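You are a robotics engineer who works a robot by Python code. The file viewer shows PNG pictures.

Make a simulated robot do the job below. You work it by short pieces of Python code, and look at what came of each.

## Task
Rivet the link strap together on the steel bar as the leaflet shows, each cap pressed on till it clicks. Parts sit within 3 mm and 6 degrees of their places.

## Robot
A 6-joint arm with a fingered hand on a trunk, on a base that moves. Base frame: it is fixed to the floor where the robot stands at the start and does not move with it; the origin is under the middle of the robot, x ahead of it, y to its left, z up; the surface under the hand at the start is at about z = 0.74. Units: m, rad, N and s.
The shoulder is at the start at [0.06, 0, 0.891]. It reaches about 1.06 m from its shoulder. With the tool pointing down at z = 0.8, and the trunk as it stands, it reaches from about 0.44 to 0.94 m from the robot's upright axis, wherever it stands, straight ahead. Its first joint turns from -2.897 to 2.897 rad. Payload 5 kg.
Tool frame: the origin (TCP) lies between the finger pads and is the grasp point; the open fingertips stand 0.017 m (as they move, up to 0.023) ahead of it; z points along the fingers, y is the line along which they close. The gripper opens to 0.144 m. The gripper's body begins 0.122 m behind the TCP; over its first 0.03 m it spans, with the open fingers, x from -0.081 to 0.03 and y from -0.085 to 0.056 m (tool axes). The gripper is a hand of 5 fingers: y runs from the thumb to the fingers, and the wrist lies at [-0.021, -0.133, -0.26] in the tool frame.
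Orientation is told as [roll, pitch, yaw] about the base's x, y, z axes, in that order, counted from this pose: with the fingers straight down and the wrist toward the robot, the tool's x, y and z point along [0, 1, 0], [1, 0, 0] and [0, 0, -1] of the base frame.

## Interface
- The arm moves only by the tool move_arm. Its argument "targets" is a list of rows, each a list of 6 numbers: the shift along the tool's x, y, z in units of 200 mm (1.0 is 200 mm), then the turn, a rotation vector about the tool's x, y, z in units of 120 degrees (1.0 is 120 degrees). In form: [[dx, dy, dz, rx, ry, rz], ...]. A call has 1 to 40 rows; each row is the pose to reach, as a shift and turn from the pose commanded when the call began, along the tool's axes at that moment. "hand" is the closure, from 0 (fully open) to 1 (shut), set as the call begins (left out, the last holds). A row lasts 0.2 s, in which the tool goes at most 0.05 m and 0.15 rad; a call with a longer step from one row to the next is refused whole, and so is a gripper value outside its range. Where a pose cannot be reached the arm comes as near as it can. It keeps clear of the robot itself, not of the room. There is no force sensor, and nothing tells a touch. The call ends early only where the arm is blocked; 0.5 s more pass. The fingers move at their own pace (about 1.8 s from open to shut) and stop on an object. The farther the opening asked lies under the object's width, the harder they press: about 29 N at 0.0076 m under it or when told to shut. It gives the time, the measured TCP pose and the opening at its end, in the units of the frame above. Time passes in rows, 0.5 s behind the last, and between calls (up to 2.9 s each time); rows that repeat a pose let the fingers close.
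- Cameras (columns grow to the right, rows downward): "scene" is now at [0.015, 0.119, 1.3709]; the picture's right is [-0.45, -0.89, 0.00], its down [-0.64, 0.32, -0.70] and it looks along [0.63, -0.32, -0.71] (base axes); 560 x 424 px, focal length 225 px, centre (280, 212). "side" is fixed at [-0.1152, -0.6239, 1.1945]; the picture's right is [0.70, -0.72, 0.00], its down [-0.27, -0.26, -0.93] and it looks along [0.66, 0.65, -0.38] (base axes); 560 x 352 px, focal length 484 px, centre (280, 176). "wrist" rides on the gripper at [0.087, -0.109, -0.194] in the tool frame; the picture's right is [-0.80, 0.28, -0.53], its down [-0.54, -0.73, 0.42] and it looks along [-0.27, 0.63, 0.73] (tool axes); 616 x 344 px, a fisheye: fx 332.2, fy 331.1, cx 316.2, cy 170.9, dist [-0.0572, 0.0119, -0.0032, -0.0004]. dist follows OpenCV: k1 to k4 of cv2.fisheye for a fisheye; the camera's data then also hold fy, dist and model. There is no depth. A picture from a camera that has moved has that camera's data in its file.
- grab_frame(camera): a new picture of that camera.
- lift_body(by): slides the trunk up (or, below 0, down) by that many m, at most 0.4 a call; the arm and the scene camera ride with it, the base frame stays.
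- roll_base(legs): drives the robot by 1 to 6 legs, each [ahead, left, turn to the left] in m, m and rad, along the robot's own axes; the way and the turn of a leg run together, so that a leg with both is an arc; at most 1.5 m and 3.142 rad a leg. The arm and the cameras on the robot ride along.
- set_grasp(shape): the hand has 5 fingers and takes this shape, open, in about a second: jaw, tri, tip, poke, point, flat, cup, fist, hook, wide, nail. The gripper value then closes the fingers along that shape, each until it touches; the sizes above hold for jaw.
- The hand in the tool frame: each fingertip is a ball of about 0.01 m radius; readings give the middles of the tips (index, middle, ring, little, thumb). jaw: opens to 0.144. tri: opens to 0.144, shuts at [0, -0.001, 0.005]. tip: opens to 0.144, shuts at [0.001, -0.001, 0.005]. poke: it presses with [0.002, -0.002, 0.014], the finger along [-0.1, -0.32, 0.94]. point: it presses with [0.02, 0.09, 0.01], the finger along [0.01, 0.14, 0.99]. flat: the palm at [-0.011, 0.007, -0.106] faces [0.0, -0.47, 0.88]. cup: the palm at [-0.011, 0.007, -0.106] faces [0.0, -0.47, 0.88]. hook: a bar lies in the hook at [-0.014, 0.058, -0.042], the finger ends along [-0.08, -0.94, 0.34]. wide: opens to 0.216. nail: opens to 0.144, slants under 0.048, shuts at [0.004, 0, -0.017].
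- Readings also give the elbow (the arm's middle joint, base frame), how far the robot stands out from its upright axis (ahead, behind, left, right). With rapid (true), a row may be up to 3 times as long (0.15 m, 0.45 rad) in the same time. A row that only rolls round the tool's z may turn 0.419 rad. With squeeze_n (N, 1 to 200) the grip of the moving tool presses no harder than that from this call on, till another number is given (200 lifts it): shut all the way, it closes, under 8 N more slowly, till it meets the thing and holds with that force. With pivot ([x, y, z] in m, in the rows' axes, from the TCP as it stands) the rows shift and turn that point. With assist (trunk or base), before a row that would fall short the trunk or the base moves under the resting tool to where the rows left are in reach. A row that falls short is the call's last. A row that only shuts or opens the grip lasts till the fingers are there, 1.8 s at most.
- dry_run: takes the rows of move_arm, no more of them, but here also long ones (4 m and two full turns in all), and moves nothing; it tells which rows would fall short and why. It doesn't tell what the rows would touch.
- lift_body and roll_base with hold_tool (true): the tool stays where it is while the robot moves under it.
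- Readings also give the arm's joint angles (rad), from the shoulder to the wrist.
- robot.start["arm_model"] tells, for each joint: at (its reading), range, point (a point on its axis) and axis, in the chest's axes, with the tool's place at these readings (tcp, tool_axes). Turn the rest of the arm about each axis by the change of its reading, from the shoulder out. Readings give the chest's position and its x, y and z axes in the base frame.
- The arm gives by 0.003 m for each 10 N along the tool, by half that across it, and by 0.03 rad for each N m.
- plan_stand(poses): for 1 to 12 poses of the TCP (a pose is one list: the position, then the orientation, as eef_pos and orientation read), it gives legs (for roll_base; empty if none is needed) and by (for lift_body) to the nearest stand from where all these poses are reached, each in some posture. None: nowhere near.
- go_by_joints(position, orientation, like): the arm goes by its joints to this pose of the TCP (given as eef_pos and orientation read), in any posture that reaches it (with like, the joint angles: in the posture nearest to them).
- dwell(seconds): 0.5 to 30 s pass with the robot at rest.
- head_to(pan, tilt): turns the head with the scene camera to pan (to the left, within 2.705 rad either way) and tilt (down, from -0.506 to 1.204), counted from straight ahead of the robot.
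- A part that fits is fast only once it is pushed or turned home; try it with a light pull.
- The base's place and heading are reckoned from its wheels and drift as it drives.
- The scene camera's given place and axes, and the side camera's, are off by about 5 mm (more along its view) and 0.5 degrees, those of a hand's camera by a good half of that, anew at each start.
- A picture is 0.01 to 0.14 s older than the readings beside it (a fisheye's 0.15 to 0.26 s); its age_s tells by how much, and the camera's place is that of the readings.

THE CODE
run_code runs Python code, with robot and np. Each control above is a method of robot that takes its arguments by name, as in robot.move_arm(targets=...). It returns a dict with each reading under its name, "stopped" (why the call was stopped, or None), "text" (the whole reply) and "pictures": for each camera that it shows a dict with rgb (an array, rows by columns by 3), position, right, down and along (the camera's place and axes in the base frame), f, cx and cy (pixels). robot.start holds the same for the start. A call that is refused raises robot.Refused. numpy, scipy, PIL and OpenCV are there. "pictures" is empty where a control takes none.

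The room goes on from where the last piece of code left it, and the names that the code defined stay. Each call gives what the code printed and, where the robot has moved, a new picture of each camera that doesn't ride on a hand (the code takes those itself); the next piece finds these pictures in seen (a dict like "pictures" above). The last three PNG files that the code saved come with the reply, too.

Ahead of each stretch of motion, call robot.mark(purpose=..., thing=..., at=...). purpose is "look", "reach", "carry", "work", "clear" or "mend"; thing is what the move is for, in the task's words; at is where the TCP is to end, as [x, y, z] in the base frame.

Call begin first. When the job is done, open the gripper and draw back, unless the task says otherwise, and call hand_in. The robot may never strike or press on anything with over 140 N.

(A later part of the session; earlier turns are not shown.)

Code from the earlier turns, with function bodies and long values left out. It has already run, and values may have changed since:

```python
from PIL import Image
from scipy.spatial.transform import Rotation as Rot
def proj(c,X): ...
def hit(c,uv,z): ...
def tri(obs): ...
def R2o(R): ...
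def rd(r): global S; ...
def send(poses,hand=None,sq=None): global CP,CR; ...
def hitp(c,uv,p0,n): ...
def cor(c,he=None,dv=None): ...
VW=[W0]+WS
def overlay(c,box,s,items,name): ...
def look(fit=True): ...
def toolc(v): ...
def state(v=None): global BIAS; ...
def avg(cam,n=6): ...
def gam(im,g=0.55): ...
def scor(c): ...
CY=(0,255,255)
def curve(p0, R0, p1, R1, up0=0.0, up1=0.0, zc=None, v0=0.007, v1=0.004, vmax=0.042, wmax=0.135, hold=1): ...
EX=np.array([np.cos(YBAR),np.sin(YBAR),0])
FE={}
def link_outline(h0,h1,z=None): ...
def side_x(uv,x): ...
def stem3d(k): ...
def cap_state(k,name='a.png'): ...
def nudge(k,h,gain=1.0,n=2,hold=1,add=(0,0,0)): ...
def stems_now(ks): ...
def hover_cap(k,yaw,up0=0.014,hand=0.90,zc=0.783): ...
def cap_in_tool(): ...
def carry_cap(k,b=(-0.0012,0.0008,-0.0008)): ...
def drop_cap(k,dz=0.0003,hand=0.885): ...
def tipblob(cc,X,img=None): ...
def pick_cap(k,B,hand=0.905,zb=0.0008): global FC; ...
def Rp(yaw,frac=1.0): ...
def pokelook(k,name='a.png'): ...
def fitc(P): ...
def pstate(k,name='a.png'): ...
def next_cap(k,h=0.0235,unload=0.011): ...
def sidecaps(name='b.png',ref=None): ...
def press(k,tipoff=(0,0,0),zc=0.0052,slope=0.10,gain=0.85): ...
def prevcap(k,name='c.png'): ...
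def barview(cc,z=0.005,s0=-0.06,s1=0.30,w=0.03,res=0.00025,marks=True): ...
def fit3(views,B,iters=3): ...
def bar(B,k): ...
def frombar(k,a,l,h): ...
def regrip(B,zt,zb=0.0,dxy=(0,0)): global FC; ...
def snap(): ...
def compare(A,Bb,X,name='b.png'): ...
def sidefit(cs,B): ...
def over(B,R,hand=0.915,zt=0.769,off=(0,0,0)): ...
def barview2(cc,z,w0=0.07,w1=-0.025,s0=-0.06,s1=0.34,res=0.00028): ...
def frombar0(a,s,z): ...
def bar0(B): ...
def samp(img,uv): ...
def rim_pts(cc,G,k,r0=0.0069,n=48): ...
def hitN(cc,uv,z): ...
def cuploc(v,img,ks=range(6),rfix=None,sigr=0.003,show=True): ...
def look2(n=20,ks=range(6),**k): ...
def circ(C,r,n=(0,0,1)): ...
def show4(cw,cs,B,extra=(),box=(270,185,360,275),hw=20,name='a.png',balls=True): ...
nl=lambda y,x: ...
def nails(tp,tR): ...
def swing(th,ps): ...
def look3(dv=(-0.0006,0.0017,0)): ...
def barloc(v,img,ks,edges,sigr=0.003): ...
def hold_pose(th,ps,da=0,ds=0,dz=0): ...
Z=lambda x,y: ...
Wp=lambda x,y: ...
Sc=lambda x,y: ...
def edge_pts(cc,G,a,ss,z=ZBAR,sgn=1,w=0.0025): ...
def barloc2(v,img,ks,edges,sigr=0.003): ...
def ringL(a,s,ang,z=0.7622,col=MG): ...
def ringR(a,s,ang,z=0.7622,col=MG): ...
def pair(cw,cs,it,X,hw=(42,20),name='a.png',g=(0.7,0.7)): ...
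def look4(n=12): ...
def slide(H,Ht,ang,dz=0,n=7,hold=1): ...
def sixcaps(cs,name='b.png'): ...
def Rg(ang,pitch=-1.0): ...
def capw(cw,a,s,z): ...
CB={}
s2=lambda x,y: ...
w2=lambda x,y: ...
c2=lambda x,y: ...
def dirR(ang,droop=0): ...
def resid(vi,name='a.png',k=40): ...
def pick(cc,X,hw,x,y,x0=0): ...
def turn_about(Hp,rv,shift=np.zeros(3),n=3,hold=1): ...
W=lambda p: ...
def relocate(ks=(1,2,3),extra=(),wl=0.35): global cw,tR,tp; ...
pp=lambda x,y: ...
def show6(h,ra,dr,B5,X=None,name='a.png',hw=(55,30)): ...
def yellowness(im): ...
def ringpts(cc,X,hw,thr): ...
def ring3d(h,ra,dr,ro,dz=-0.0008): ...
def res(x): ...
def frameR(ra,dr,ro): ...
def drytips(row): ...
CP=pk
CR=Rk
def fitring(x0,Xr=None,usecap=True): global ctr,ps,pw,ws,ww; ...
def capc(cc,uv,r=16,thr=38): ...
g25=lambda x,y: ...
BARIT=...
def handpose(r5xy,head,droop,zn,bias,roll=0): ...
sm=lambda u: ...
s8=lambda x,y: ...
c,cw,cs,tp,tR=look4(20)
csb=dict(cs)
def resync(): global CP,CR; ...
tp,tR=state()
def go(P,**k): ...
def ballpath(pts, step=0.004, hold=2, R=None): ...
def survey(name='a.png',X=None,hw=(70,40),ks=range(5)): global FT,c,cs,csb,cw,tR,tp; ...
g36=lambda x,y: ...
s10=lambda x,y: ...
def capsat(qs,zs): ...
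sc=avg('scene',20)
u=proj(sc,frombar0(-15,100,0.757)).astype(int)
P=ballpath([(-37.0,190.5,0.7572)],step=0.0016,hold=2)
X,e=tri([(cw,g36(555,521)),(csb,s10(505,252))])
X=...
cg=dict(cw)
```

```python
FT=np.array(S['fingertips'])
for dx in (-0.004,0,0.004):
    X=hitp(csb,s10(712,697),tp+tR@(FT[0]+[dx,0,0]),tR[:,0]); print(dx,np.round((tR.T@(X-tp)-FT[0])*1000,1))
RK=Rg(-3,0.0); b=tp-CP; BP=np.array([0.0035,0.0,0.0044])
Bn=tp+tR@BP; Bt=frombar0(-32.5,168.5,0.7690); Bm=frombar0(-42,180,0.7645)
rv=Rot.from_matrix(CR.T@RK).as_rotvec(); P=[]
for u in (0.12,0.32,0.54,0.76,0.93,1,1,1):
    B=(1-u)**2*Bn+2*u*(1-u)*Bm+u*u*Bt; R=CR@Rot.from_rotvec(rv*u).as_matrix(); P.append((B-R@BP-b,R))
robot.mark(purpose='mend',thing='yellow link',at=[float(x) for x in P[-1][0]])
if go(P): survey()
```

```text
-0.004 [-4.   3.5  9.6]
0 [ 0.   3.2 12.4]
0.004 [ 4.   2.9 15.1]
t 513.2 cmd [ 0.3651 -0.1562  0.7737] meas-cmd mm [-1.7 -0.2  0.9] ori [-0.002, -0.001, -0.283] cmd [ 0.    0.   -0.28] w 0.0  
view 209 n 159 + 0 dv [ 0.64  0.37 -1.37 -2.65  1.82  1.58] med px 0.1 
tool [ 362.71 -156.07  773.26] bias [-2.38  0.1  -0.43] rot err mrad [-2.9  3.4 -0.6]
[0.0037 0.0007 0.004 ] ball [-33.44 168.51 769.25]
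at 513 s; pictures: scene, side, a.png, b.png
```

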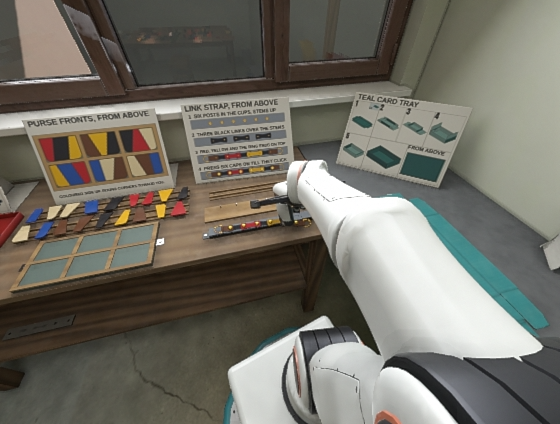

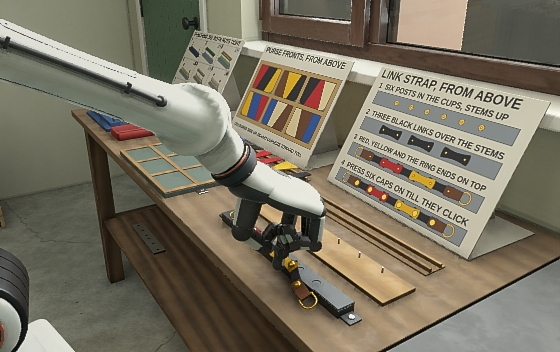

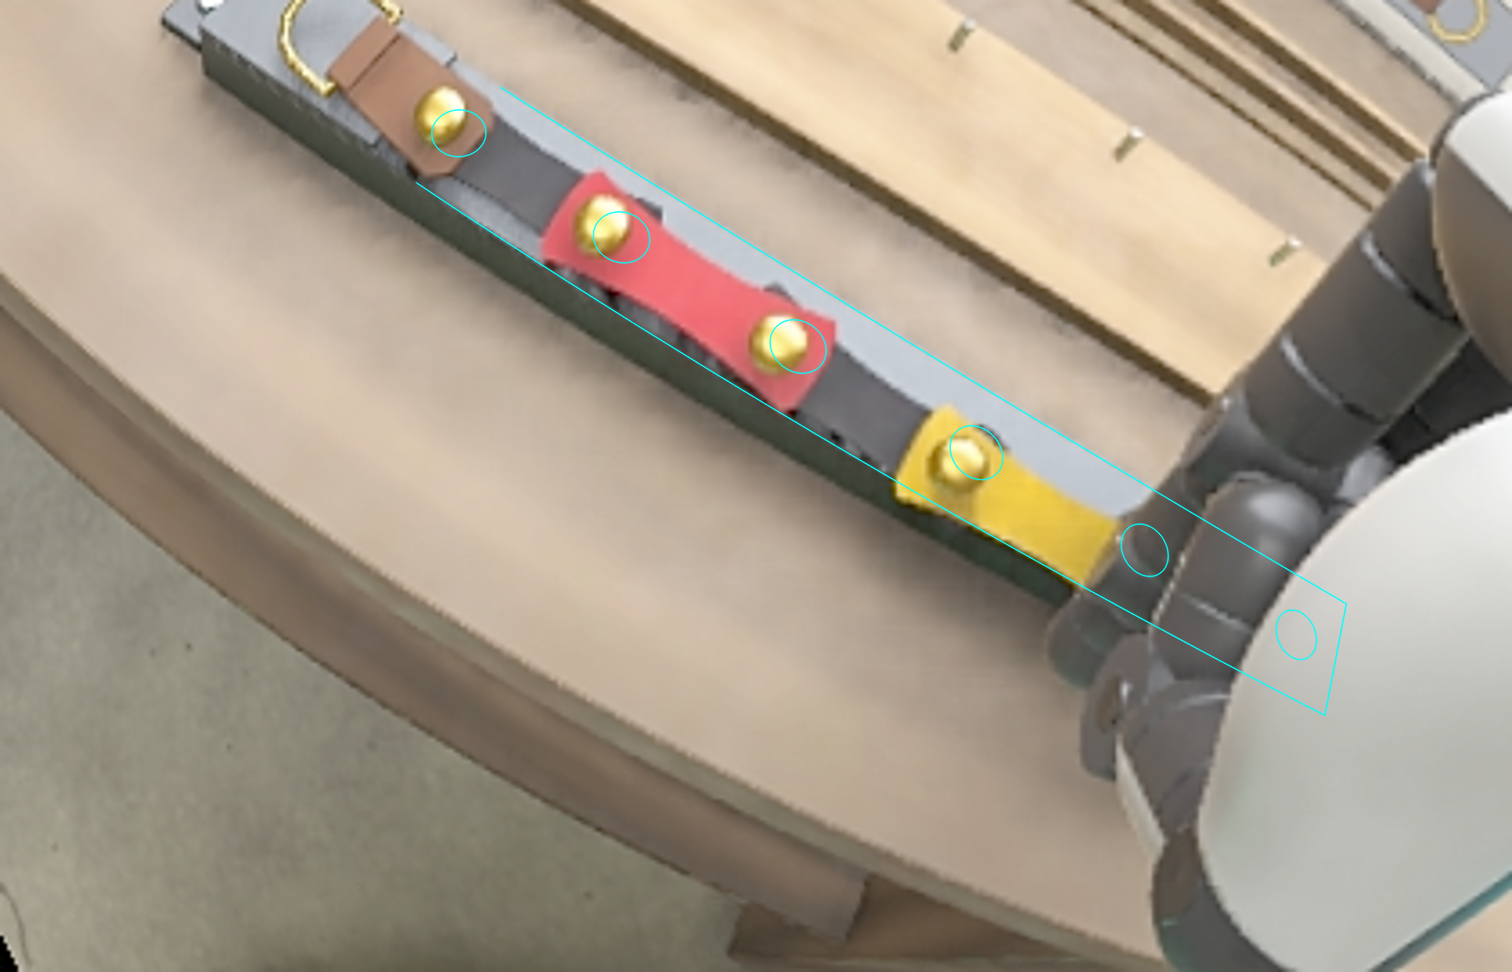

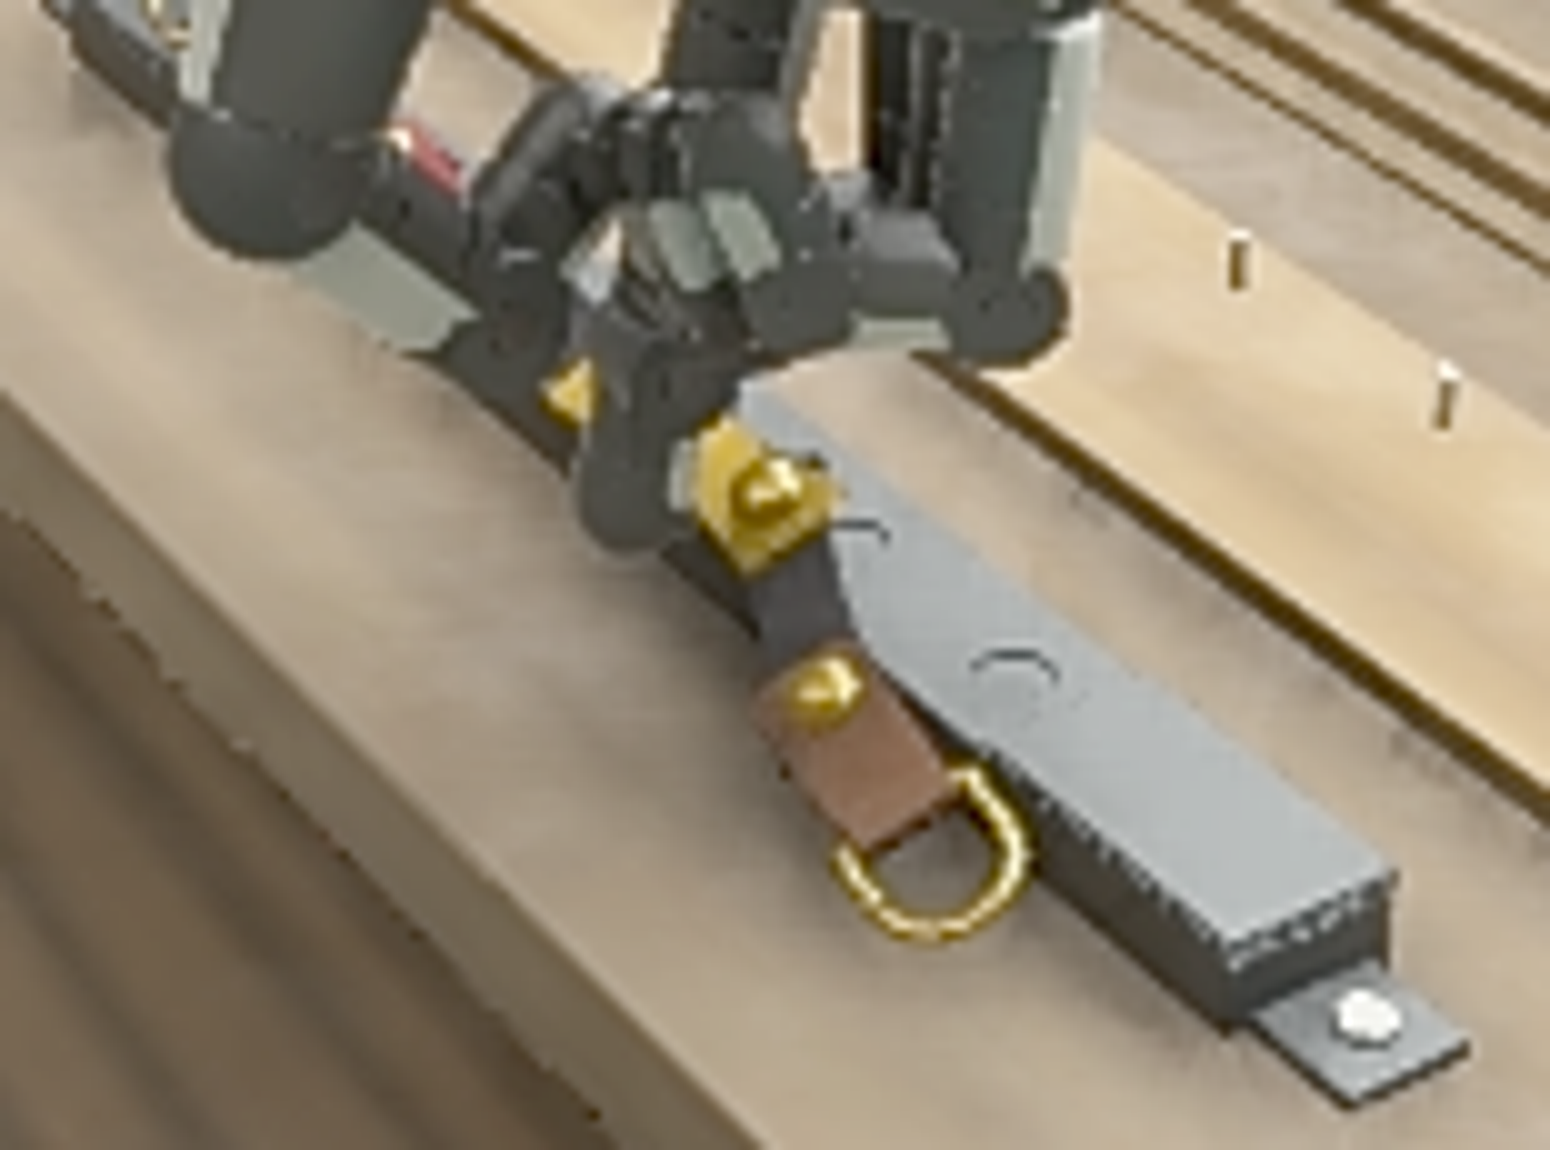

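```python
P=ballpath([(-28.5,168.8,0.7674),(-19.5,170.2,0.7674)],step=0.0025)
robot.mark(purpose='mend',thing='yellow link',at=[float(x) for x in P[-1][0]])
go(P); survey()
```

```text
t 514.9 cmd [ 0.3783 -0.161   0.7718] meas-cmd mm [-0.3 -0.1  1.3] ori [0.0, 0.0, -0.283] cmd [ 0.    0.   -0.28] w 0.0  
view 210 n 167 + 0 dv [-0.17 -0.31  0.17  0.24  1.27 -0.68] med px 0.12 
tool [ 376.4  -160.3   772.39] bias [-1.9   0.66  0.55] rot err mrad [-0.6  2.8 -4.2]
[0.0037 0.0007 0.004 ] ball [-19.14 169.54 768.39]
at 516 s; pictures: scene, side, a.png, b.png
```

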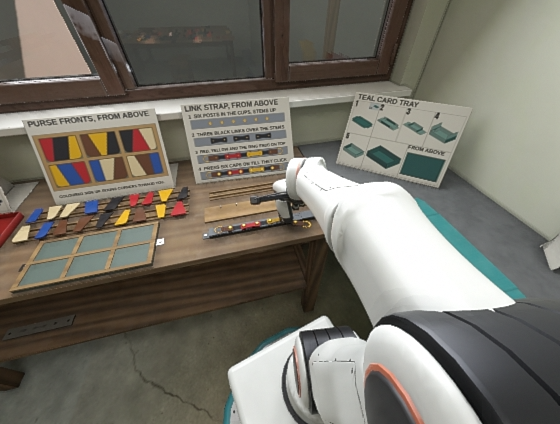

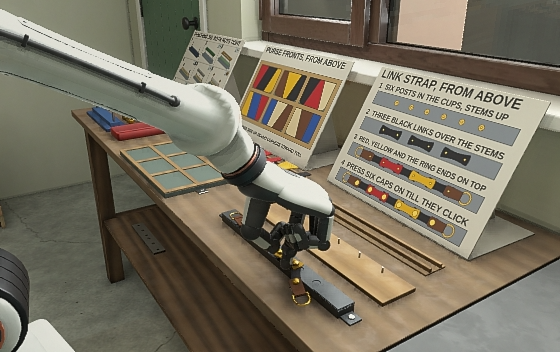

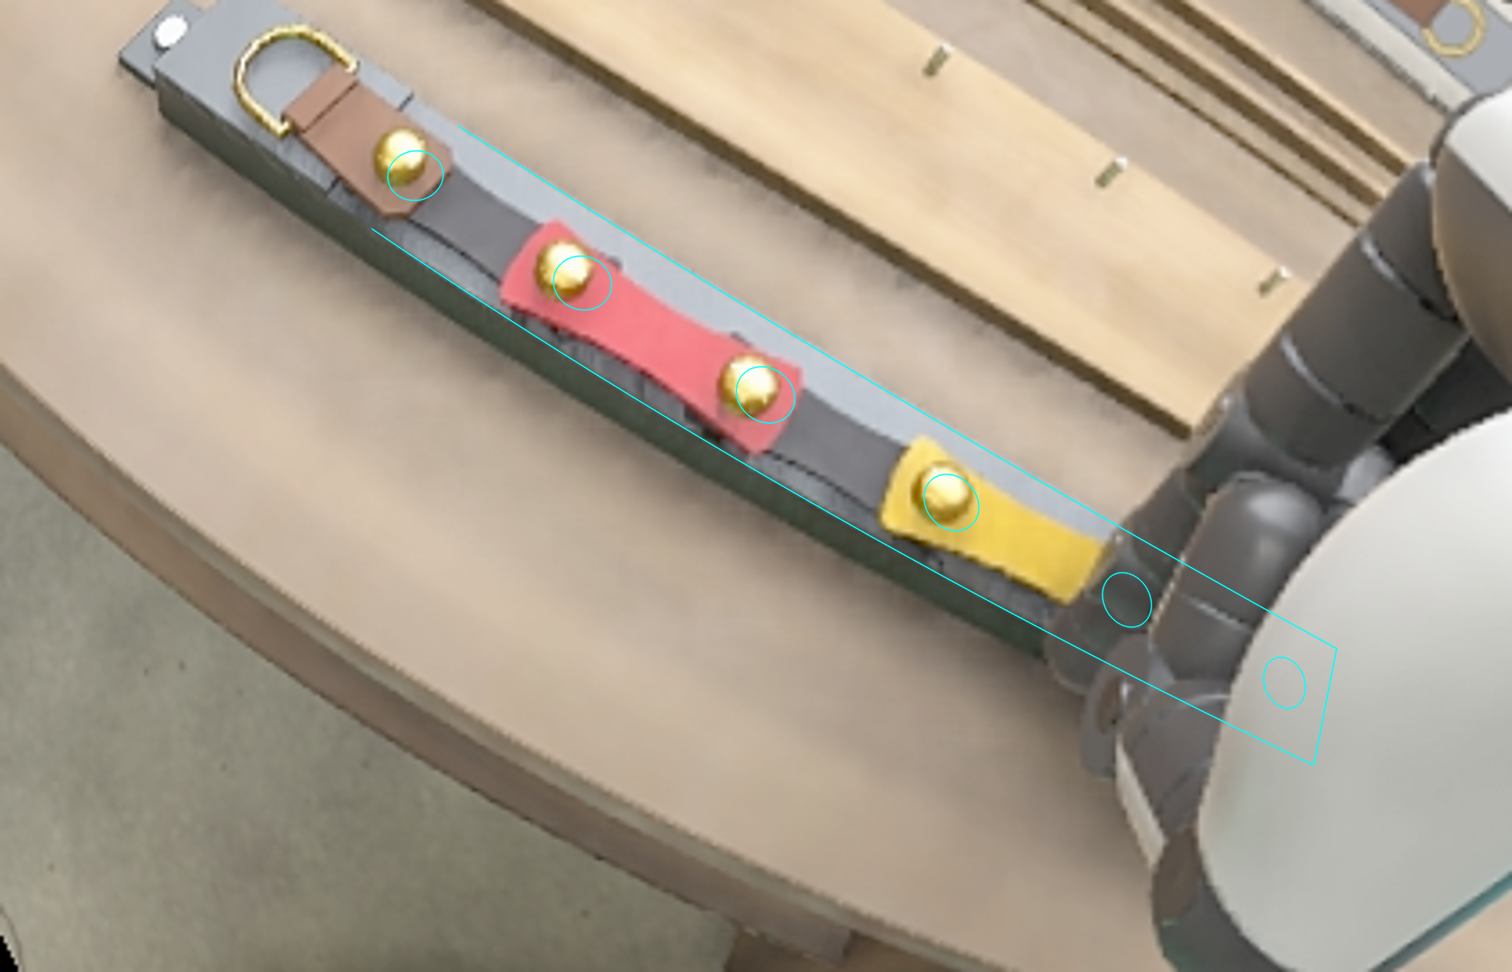

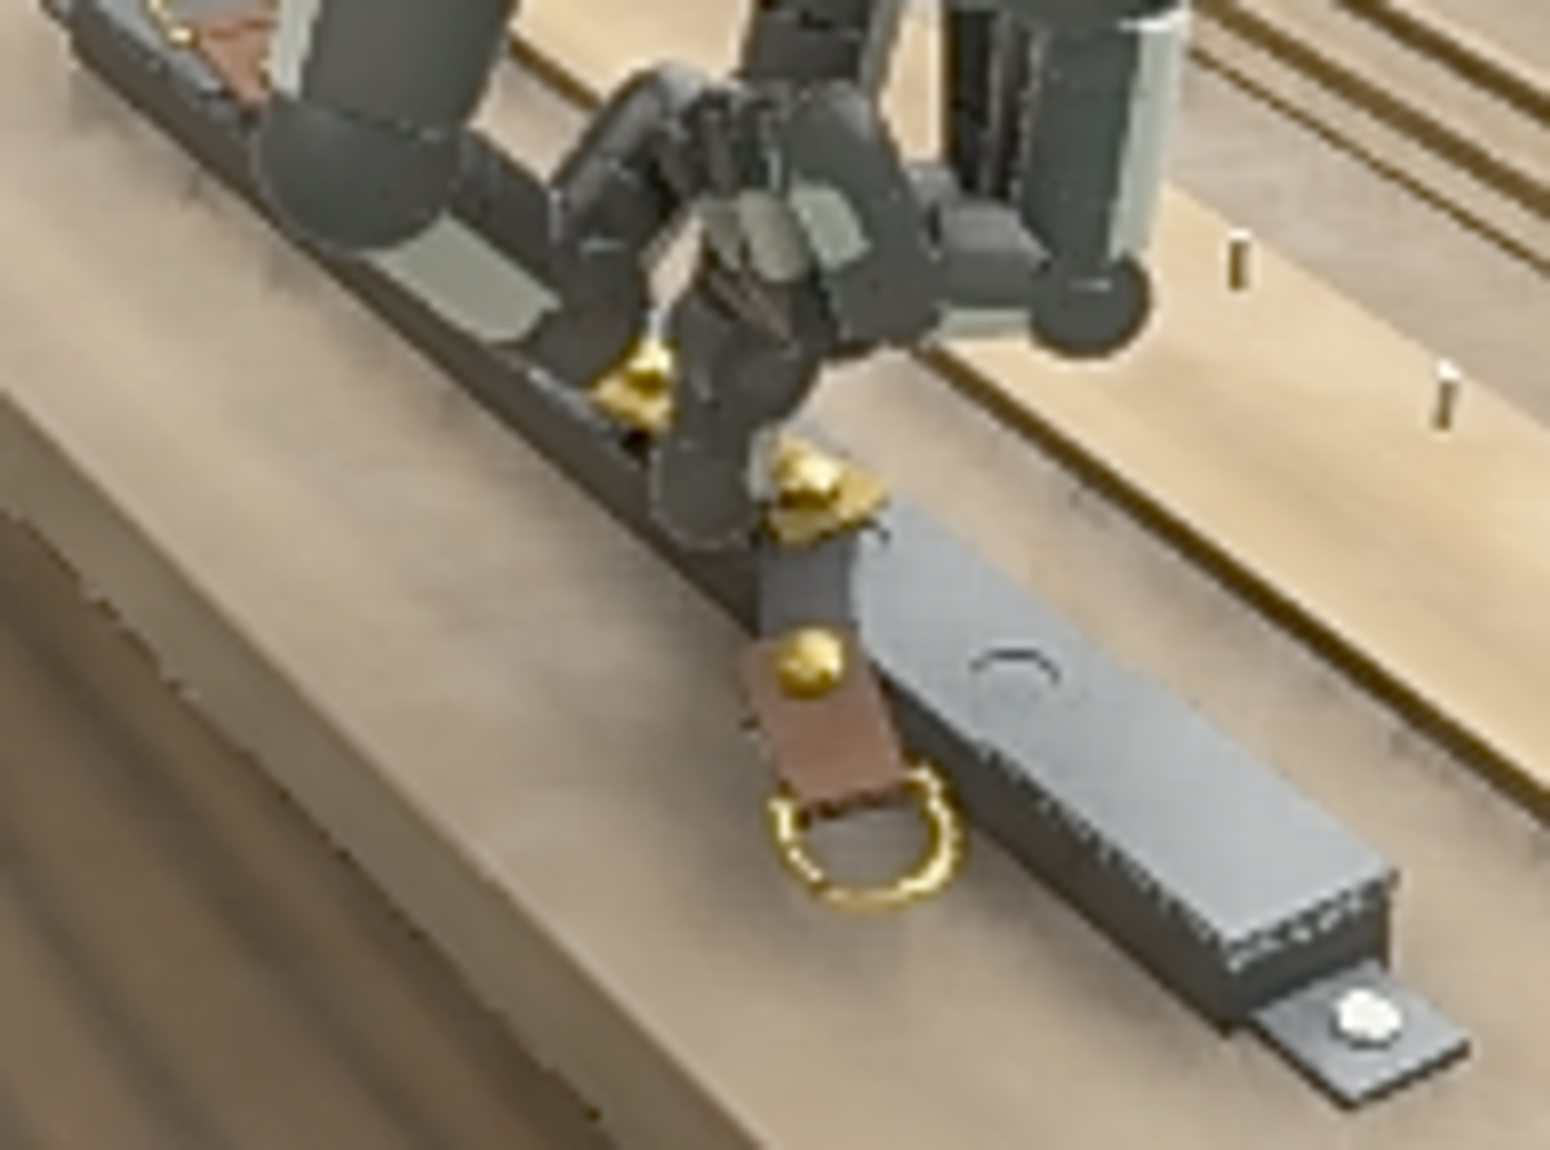

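```python
capsat([(402,157),(565,267),(748,383),(943,490)],[0.7627]*4)
for z in (0.762,0.7627,0.764):
    B=sidefit(csb,hit(csb,s10(808,478),z+0.002)-[0,0,0.002]); print('r5',bar0(B),np.linalg.norm(B-CB[3]))
X,e=tri([(cw,g36(943,490)),(csb,s10(648,365))]); print('cap4 mid',bar0(X),e)
for z in (0.758,0.760,0.762):
    X=sidefit(csb,hit(csb,s10(812,662),z+0.002)-[0,0,0.002]); print('r6',bar0(X))
for z in (0.752,0.755,0.758): print(z,'ring tip',bar0(hit(csb,s10(890,900),z)))
```

```text
1 [ -3.76  -2.23 762.7 ] 40 0.19
2 [ -5.3  41.6 762.7] 40 0.27
3 [ -5.65  85.7  762.7 ] 38 0.26
4 [ -4.53 130.11 762.7 ] 40 0.22
r5 [ -3.15 172.87 762.  ] 0.042786570699488595
r5 [ -3.85 173.13 762.7 ] 0.043029921807322465
r5 [ -5.08 175.08 764.  ] 0.04499336384849466
cap4 mid [ -4.89 129.6  765.44] [array([-0.74,  0.93]), array([ 0.39, -0.31])]
r6 [-28.72 209.81 758.  ]
r6 [-30.39 212.18 760.  ]
r6 [-32.06 214.46 762.  ]
0.752 ring tip [-45.6  257.06 752.  ]
0.755 ring tip [-47.96 260.26 755.  ]
0.758 ring tip [-50.31 263.45 758.  ]
at 516 s; pictures: none, as the robot has not moved
```

```python
print(VW[80].keys())
for i,v in enumerate(VW[:150]):
    p,R=toolc(v)
    if (p[2]<0.7505 and p[0]>0.55) or (p[2]<0.756 and p[0]<0.46 and 60<i<125): print(i,v.get('t'),np.round(p*1000,1),np.round(R2o(R),3),'dv',np.round(v.get('dv',np.zeros(6))[:3]*1000,1))
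print({k:np.round(v['X'],4) for k,v in FE.items() if k[:2] in('b1','b2','b3','ye','re','rl','rr')})
```

```text
dict_keys(['position', 'right', 'down', 'along', 'f', 'cx', 'cy', 'fy', 'dist', 'model', 'age_s', 'rgb', 'S', 'g', 'rf', 'dv'])
33 None [ 619.3 -101.9  745.1] [ 0.003 -0.001  1.339] dv [-0.6  0.5 -1.1]
39 None [629.9 -52.3 746. ] [0.    0.002 1.34 ] dv [-0.6  0.7  0.2]
43 None [ 598.3 -152.9  745.3] [ 0.     0.002 -1.755] dv [-0.5 -1.3 -0.6]
48 None [ 580.  -247.6  745. ] [-0.005  0.001 -1.795] dv [ 0.   0.6 -0.7]
53 None [ 602.3 -187.4  744.8] [ 0.002 -0.002  1.367] dv [ 0.3 -0.2  1.6]
57 None [ 573.3 -294.5  746.2] [0.002 0.003 1.356] dv [ 0.2  0.9 -0.3]
61 None [ 382.  -236.7  754.4] [-0.002  0.004 -0.228] dv [ 0.2 -0.3 -0.9]
63 None [633.9  -4.3 746. ] [ 0.     0.003 -1.789] dv [-0.3 -0.9  0.3]
67 None [440.4  17.6 753.8] [ 0.003  0.002 -0.229] dv [ 0.1 -0.6 -0.1]
68 None [440.7  17.9 753.3] [ 0.004  0.002 -0.229] dv [0.8 1.2 0.5]
77 None [ 385.8 -219.1  755.7] [ 0.003 -0.001 -0.228] dv [0.3 0.6 1. ]
78 None [ 386.  -220.2  753.6] [ 0.002 -0.002 -0.227] dv [-0.1  0.  -0.3]
79 None [ 386.2 -220.1  753.4] [ 0.002 -0.001 -0.228] dv [0.4 0.5 0.4]
83 None [ 396.9 -176.7  753.9] [ 0.004 -0.002 -0.231] dv [-0.1  0.3 -0.9]
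84 None [ 396.3 -176.7  753. ] [ 0.005 -0.001 -0.232] dv [-0.   0.9 -0.2]
90 None [ 406.6 -132.6  755.5] [ 0.001  0.001 -0.23 ] dv [-0.  -0.1 -0.6]
91 None [ 406.2 -132.3  753.9] [ 0.001  0.003 -0.23 ] dv [ 0.2  0.1 -1.3]
96 None [415.7 -88.6 755.5] [ 0.001  0.002 -0.23 ] dv [-0.5  0.4  0.6]
97 None [415.9 -88.3 755. ] [ 0.     0.003 -0.23 ] dv [-0.5  0.3  0.5]
99 None [563.3  31.4 742.6] [ 0.001 -0.    -1.01 ] dv [ 0.6  1.8 -0.7]
100 None [563.3  31.4 742.6] [ 0.001 -0.    -1.01 ] dv [ 0.6  1.8 -0.7]
103 None [424.2 -46.3 754.8] [ 0.003  0.    -0.233] dv [-0.7  0.6  1.8]
104 None [423.6 -47.1 754.5] [ 0.003  0.    -0.234] dv [-0.1 -0.2  0.2]
108 None [436.   -0.4 755.2] [ 0.002  0.    -0.225] dv [ 0.7 -1.   0.7]
109 None [436.3  -0.  754.6] [ 0.002  0.001 -0.225] dv [ 1.  -0.6  0.6]
{'rl0': array([ 0.6196, -0.0001,  0.7545]), 'b10': array([ 0.6052, -0.0481,  0.7545]), 'b11': array([ 0.6487, -0.0581,  0.7549]), 'b20': array([ 0.5987, -0.0977,  0.755 ]), 'b21': array([ 0.6427, -0.1075,  0.7548]), 'b30': array([ 0.5833, -0.1456,  0.7541]), 'b31': array([ 0.6267, -0.1554,  0.7548]), 'ye0': array([ 0.5791, -0.1821,  0.754 ]), 'ye1': array([ 0.6231, -0.192 ,  0.7543]), 're0': array([ 0.5607, -0.2428,  0.7542]), 're1': array([ 0.6046, -0.2526,  0.7546]), 'rr0': array([ 0.5527, -0.2915,  0.7545])}
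at 516 s; pictures: none, as the robot has not moved
```

```python
RG=Rg(0,-2.0); PN=np.array([0.0038,-0.0005,-0.0078]); YC=frombar0(-4.5,152.3,0.7630)
T=YC-RG@PN; T[2]=0.805
a=CP-0.003*EX+[0,0,0.004]
P=[(a,CR)]+curve(a,CR,T,RG,up0=0.008,up1=0.0,zc=0.805,v0=0.008,v1=0.008,hold=1)
robot.mark(purpose='mend',thing='yellow link',at=[float(x) for x in np.r_[T[:2],0.7536]])
if go(P):
    rd(robot.set_grasp(shape='nail'))
    c,cw,cs,tp,tR=look4(12); cs=scor(avg('side',30)); csb=dict(cs); csb['cy']=cs['cy']-0.4
    G0=[(-3.8,-2.2,0.7627),(-5.3,41.6,0.7627),(-5.7,85.7,0.7627),(-4.5,130.1,0.7627),(-4.5,174.5,0.763),(-30.4,212.2,0.760)]
    for k,g in enumerate(G0):
        try:
            B,n,e=capw(cw,*g); print(k+1,'wrist',bar0(B),n,e,'3d',bar0(fit3([(cw,1),(csb,1)],B)))
        except Exception as ex: print(k+1,'-')
    cg=dict(cw); cg['rgb']=gam(cw['rgb'],0.65); overlay(cg,(0,0,616,344),2.5,BARIT,'a.png')
    Image.fromarray(gam(cs['rgb'],0.6)[215:330,215:370]).resize((1550,1150),Image.BICUBIC).save('b.png')
```

```text
t 517.1 cmd [ 0.3961 -0.1473  0.805 ] meas-cmd mm [0.7 1.5 0.1] ori [0.0, -0.029, -0.227] cmd [ 0.    -0.035 -0.228] w 0.0  
view 211 n 245 + 0 dv [ 0.16  0.67 -0.26  0.93  0.1  -0.91] med px 0.09 
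tool [ 395.68 -145.72  804.52] bias [-0.47  1.62 -0.48] rot err mrad [1.5 3.  0.5]
1 wrist [ -3.88  -2.17 762.7 ] 40 0.38 3d [ -1.62  -3.68 757.95]
2 wrist [ -5.2   41.88 762.7 ] 40 0.33 3d [ -4.78  41.79 761.83]
3 wrist [ -5.69  85.82 762.7 ] 39 0.36 3d [ -5.84  85.75 762.65]
4 wrist [ -4.57 130.27 762.7 ] 40 0.53 3d [ -4.78 130.19 763.04]
5 wrist [ -4.14 174.08 763.  ] 34 0.36 3d [ -4.04 174.11 762.94]
6 wrist [-31.34 213.29 760.  ] 8 0.23 3d [-30.33 212.54 759.84]
at 518 s; pictures: scene, side, a.png, b.png
```

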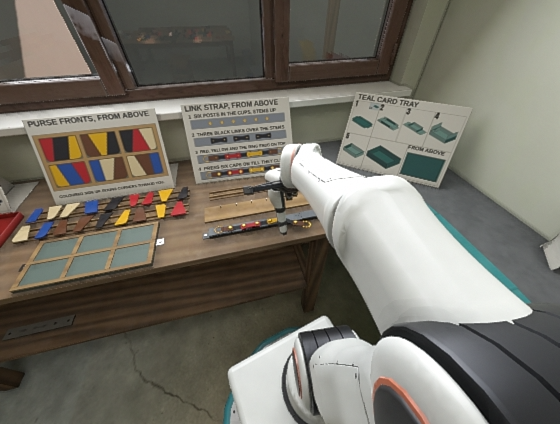

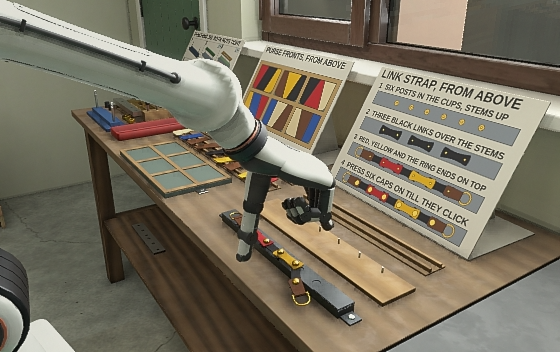

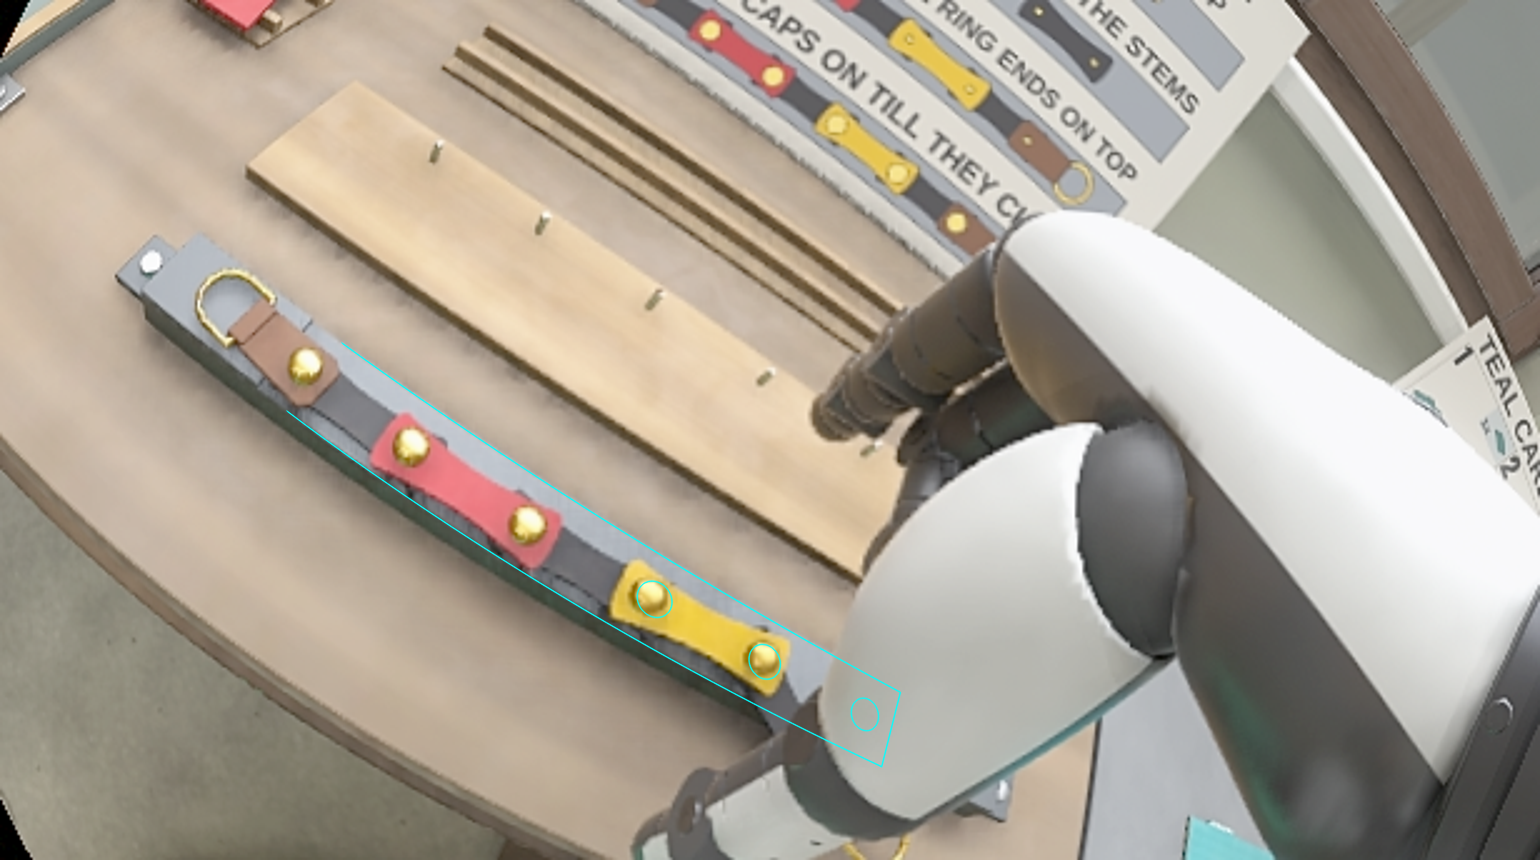

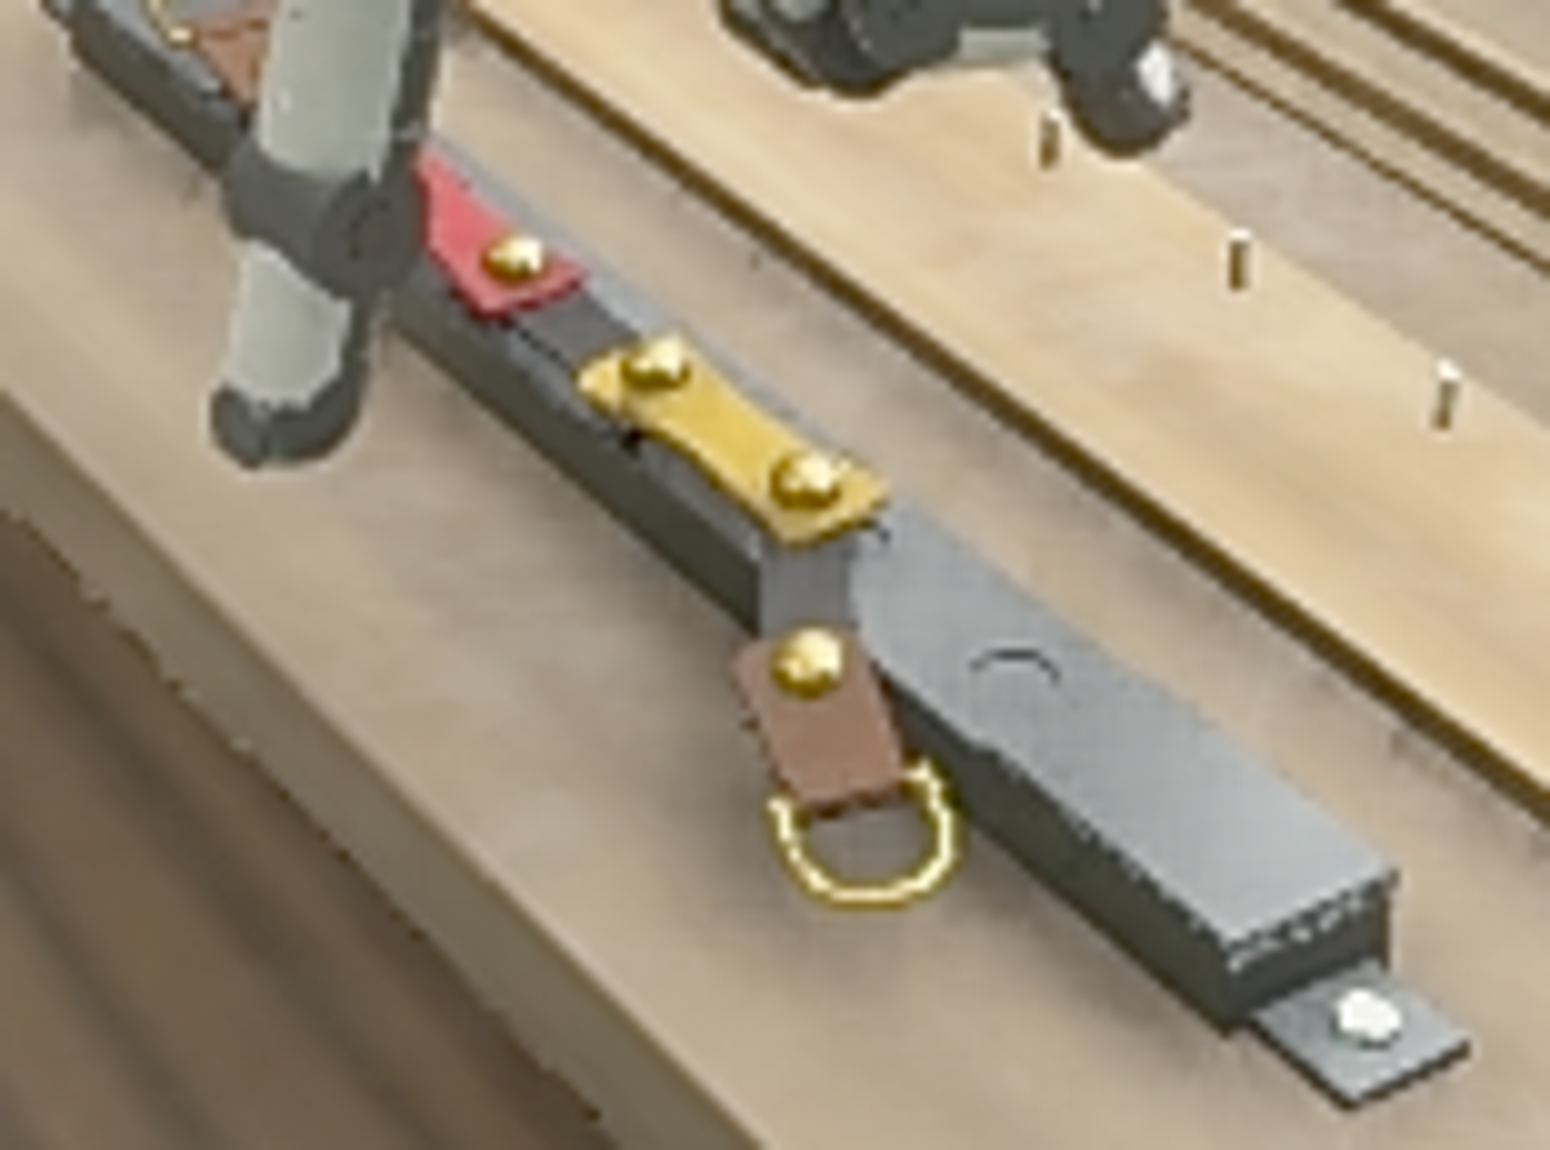

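```python
YC=frombar0(-4.4,152.2,0.7630); RG=Rg(0.8,-2.0)
T=YC-RG@PN; T[2]=0.7536; b=np.array([-0.0006,0.0011,-0.0002]); p1=T-b; p0=CP.copy()
zs=[0.804,0.803,0.802,0.8005,0.799,0.797,0.794,0.788,0.778,0.768,0.760,0.7555,p1[2],p1[2],p1[2]]
P=[(np.r_[(p0+(p1-p0)*min(1,(i+1)/6))[:2],z],RG) for i,z in enumerate(zs)]
go(P,hand=0.885,sq=3)
c,cw,cs,tp,tR=look4(12); csb=dict(cs); csb['cy']=cs['cy']-0.4; FT=np.array(S['fingertips']); print(FT[0],FT[4],'nail mid',bar0(tp+tR@PN),'top above TCP',(0.7630-tp[2])*1000)
for k,g in ((3,(-4.6,130.2,0.763)),(4,(-4.1,174.1,0.763))):
    B,n,e=capw(cw,*g); print(k+1,bar0(B),n,e); CB[k]=B
pair(cw,csb,[(link_outline(CB[3],CB[4]),(0,255,0))]+nails(tp,tR),YC,hw=(42,20),g=(0.7,0.6))
```

```text
t 521.4 cmd [ 0.3969 -0.1484  0.7538] meas-cmd mm [-0.3 -0.1 -0.6] ori [0.002, -0.032, -0.219] cmd [ 0.    -0.035 -0.214] w 0.0173  
view 212 n 173 + 0 dv [-0.7  -0.27 -0.08 -0.18 -0.81 -0.63] med px 0.07 
tool [ 395.45 -146.7   753.23] bias [-1.47  1.66 -0.57] rot err mrad [ 0.9  3.4 -5.3]
[ 0.0045  0.0196 -0.0163] [ 0.0032 -0.0206 -0.0183] nail mid [ -5.33 151.84 761.01] top above TCP 9.770929717462963
4 [ -4.55 130.11 763.  ] 40 0.5
5 [ -4.15 174.26 763.  ] 29 0.27
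at 521 s; pictures: scene, side, a.png
```

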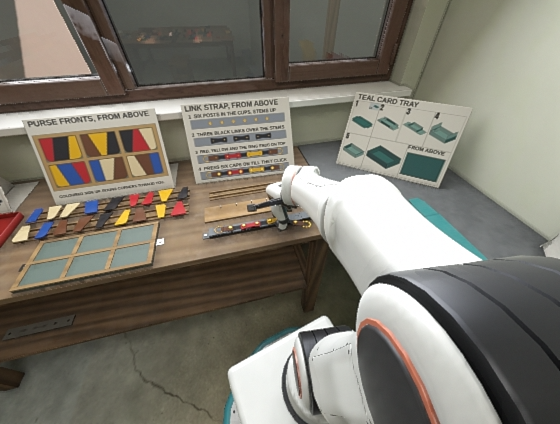

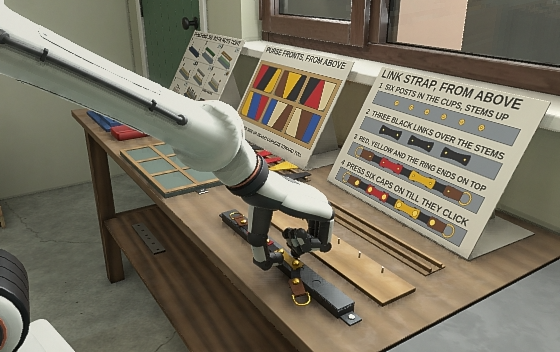

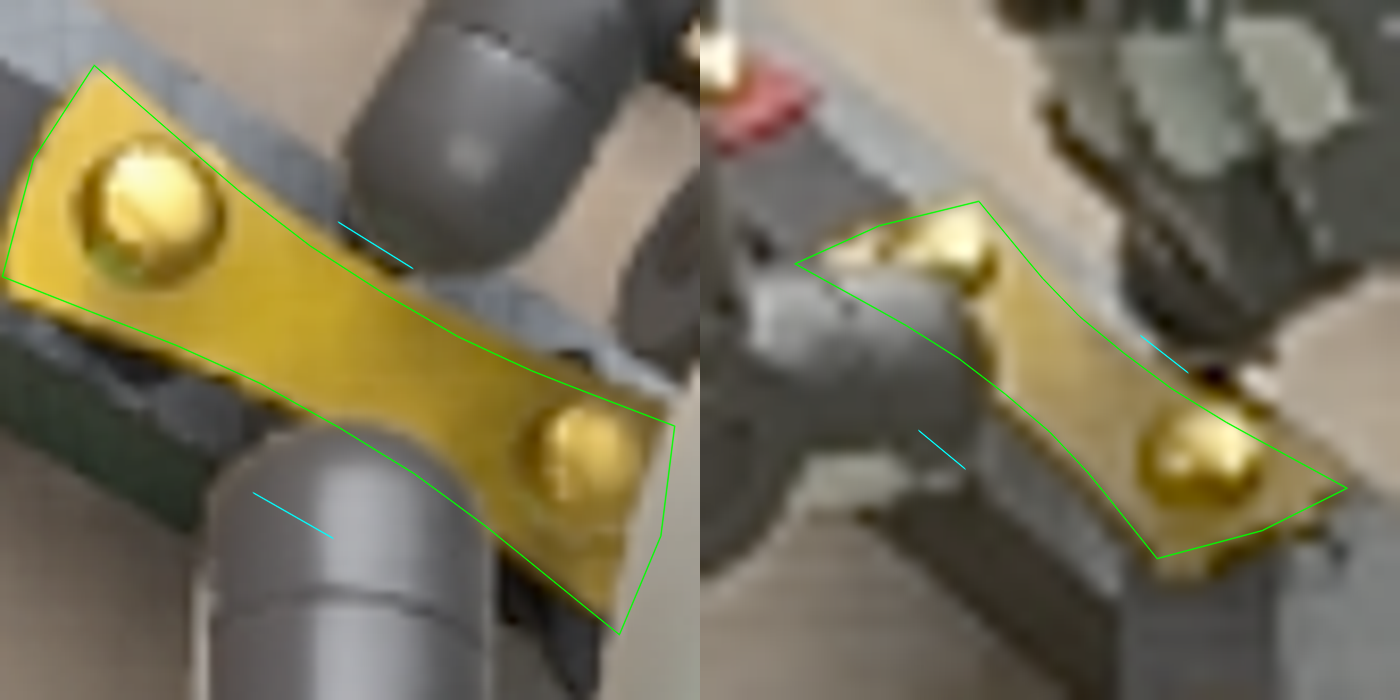

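```python
def quick(tag=''):
    global c,cw,cs,csb,tp,tR,FT
    c=look(); tp,tR=state(); cw=dict(cor(c)); cs=scor(robot.grab_frame(camera='side')['pictures']['side']); csb=dict(cs); csb['cy']=cs['cy']-0.4; FT=np.array(S['fingertips'])
    cg=dict(cw); cg['rgb']=gam(cw['rgb'],0.65); overlay(cg,(0,60,420,330),3.6,BARIT+[(circ(frombar(k,0,0,0),0.0063),CY) for k in (0,1,2)],'a.png')
    Image.fromarray(gam(cs['rgb'],0.6)[215:330,215:370]).resize((1550,1150),Image.BICUBIC).save('b.png')
pg=CP+0.0009*EX+[0,0,0.0005]; RY0=frameR(0.8,0,0).T@RG; NY=pg+RG@PN    # commanded nail middle at the grip
def ypose(a,s,head,droop,dz):
    R=frameR(head,droop,0)@RY0; return (NY+frombar0(a,s,0)-frombar0(-4.4,152.2,0)+[0,0,dz]-R@PN,R)
LIFT=[ypose(-4.4,152.2,0.8,-4*u,0.013*u) for u in (0.12,0.38,0.7,0.93,1)]
robot.mark(purpose='mend',thing='yellow link',at=[float(x) for x in ypose(0,157.5,0,0,-0.002)[0]])
r=send([(pg,RG)],hand=1.0,sq=3); print(r['fingertips'][0],r['fingertips'][4])
if r['width']>0.005:
    r=send(LIFT); print(r['fingertips'][0],r['fingertips'][4])
quick()
```

```text
t 522.1 cmd [ 0.3978 -0.1486  0.7543] meas-cmd mm [-0.8  1.5  0.8] ori [0.002, -0.032, -0.219] cmd [ 0.    -0.035 -0.214] w 0.0057  
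[0.0052, 0.0119, -0.0145] [0.003, -0.0143, -0.0172]
t 523.4 cmd [ 0.3977 -0.1491  0.7676] meas-cmd mm [-2.   0.3  1.3] ori [-0.064, -0.031, -0.219] cmd [-0.07  -0.035 -0.211] w 0.0002  
[0.0045, 0.0063, -0.017] [0.003, -0.0116, -0.018]
view 213 n 188 + 0 dv [-0.83  0.29 -1.91  0.95 -0.79 -0.82] med px 0.07 
tool [ 396.   -148.84  767.04] bias [-1.69  0.24 -0.54] rot err mrad [ 8.3  3.9 -7.9]
at 523 s; pictures: scene, side, a.png, b.png
```

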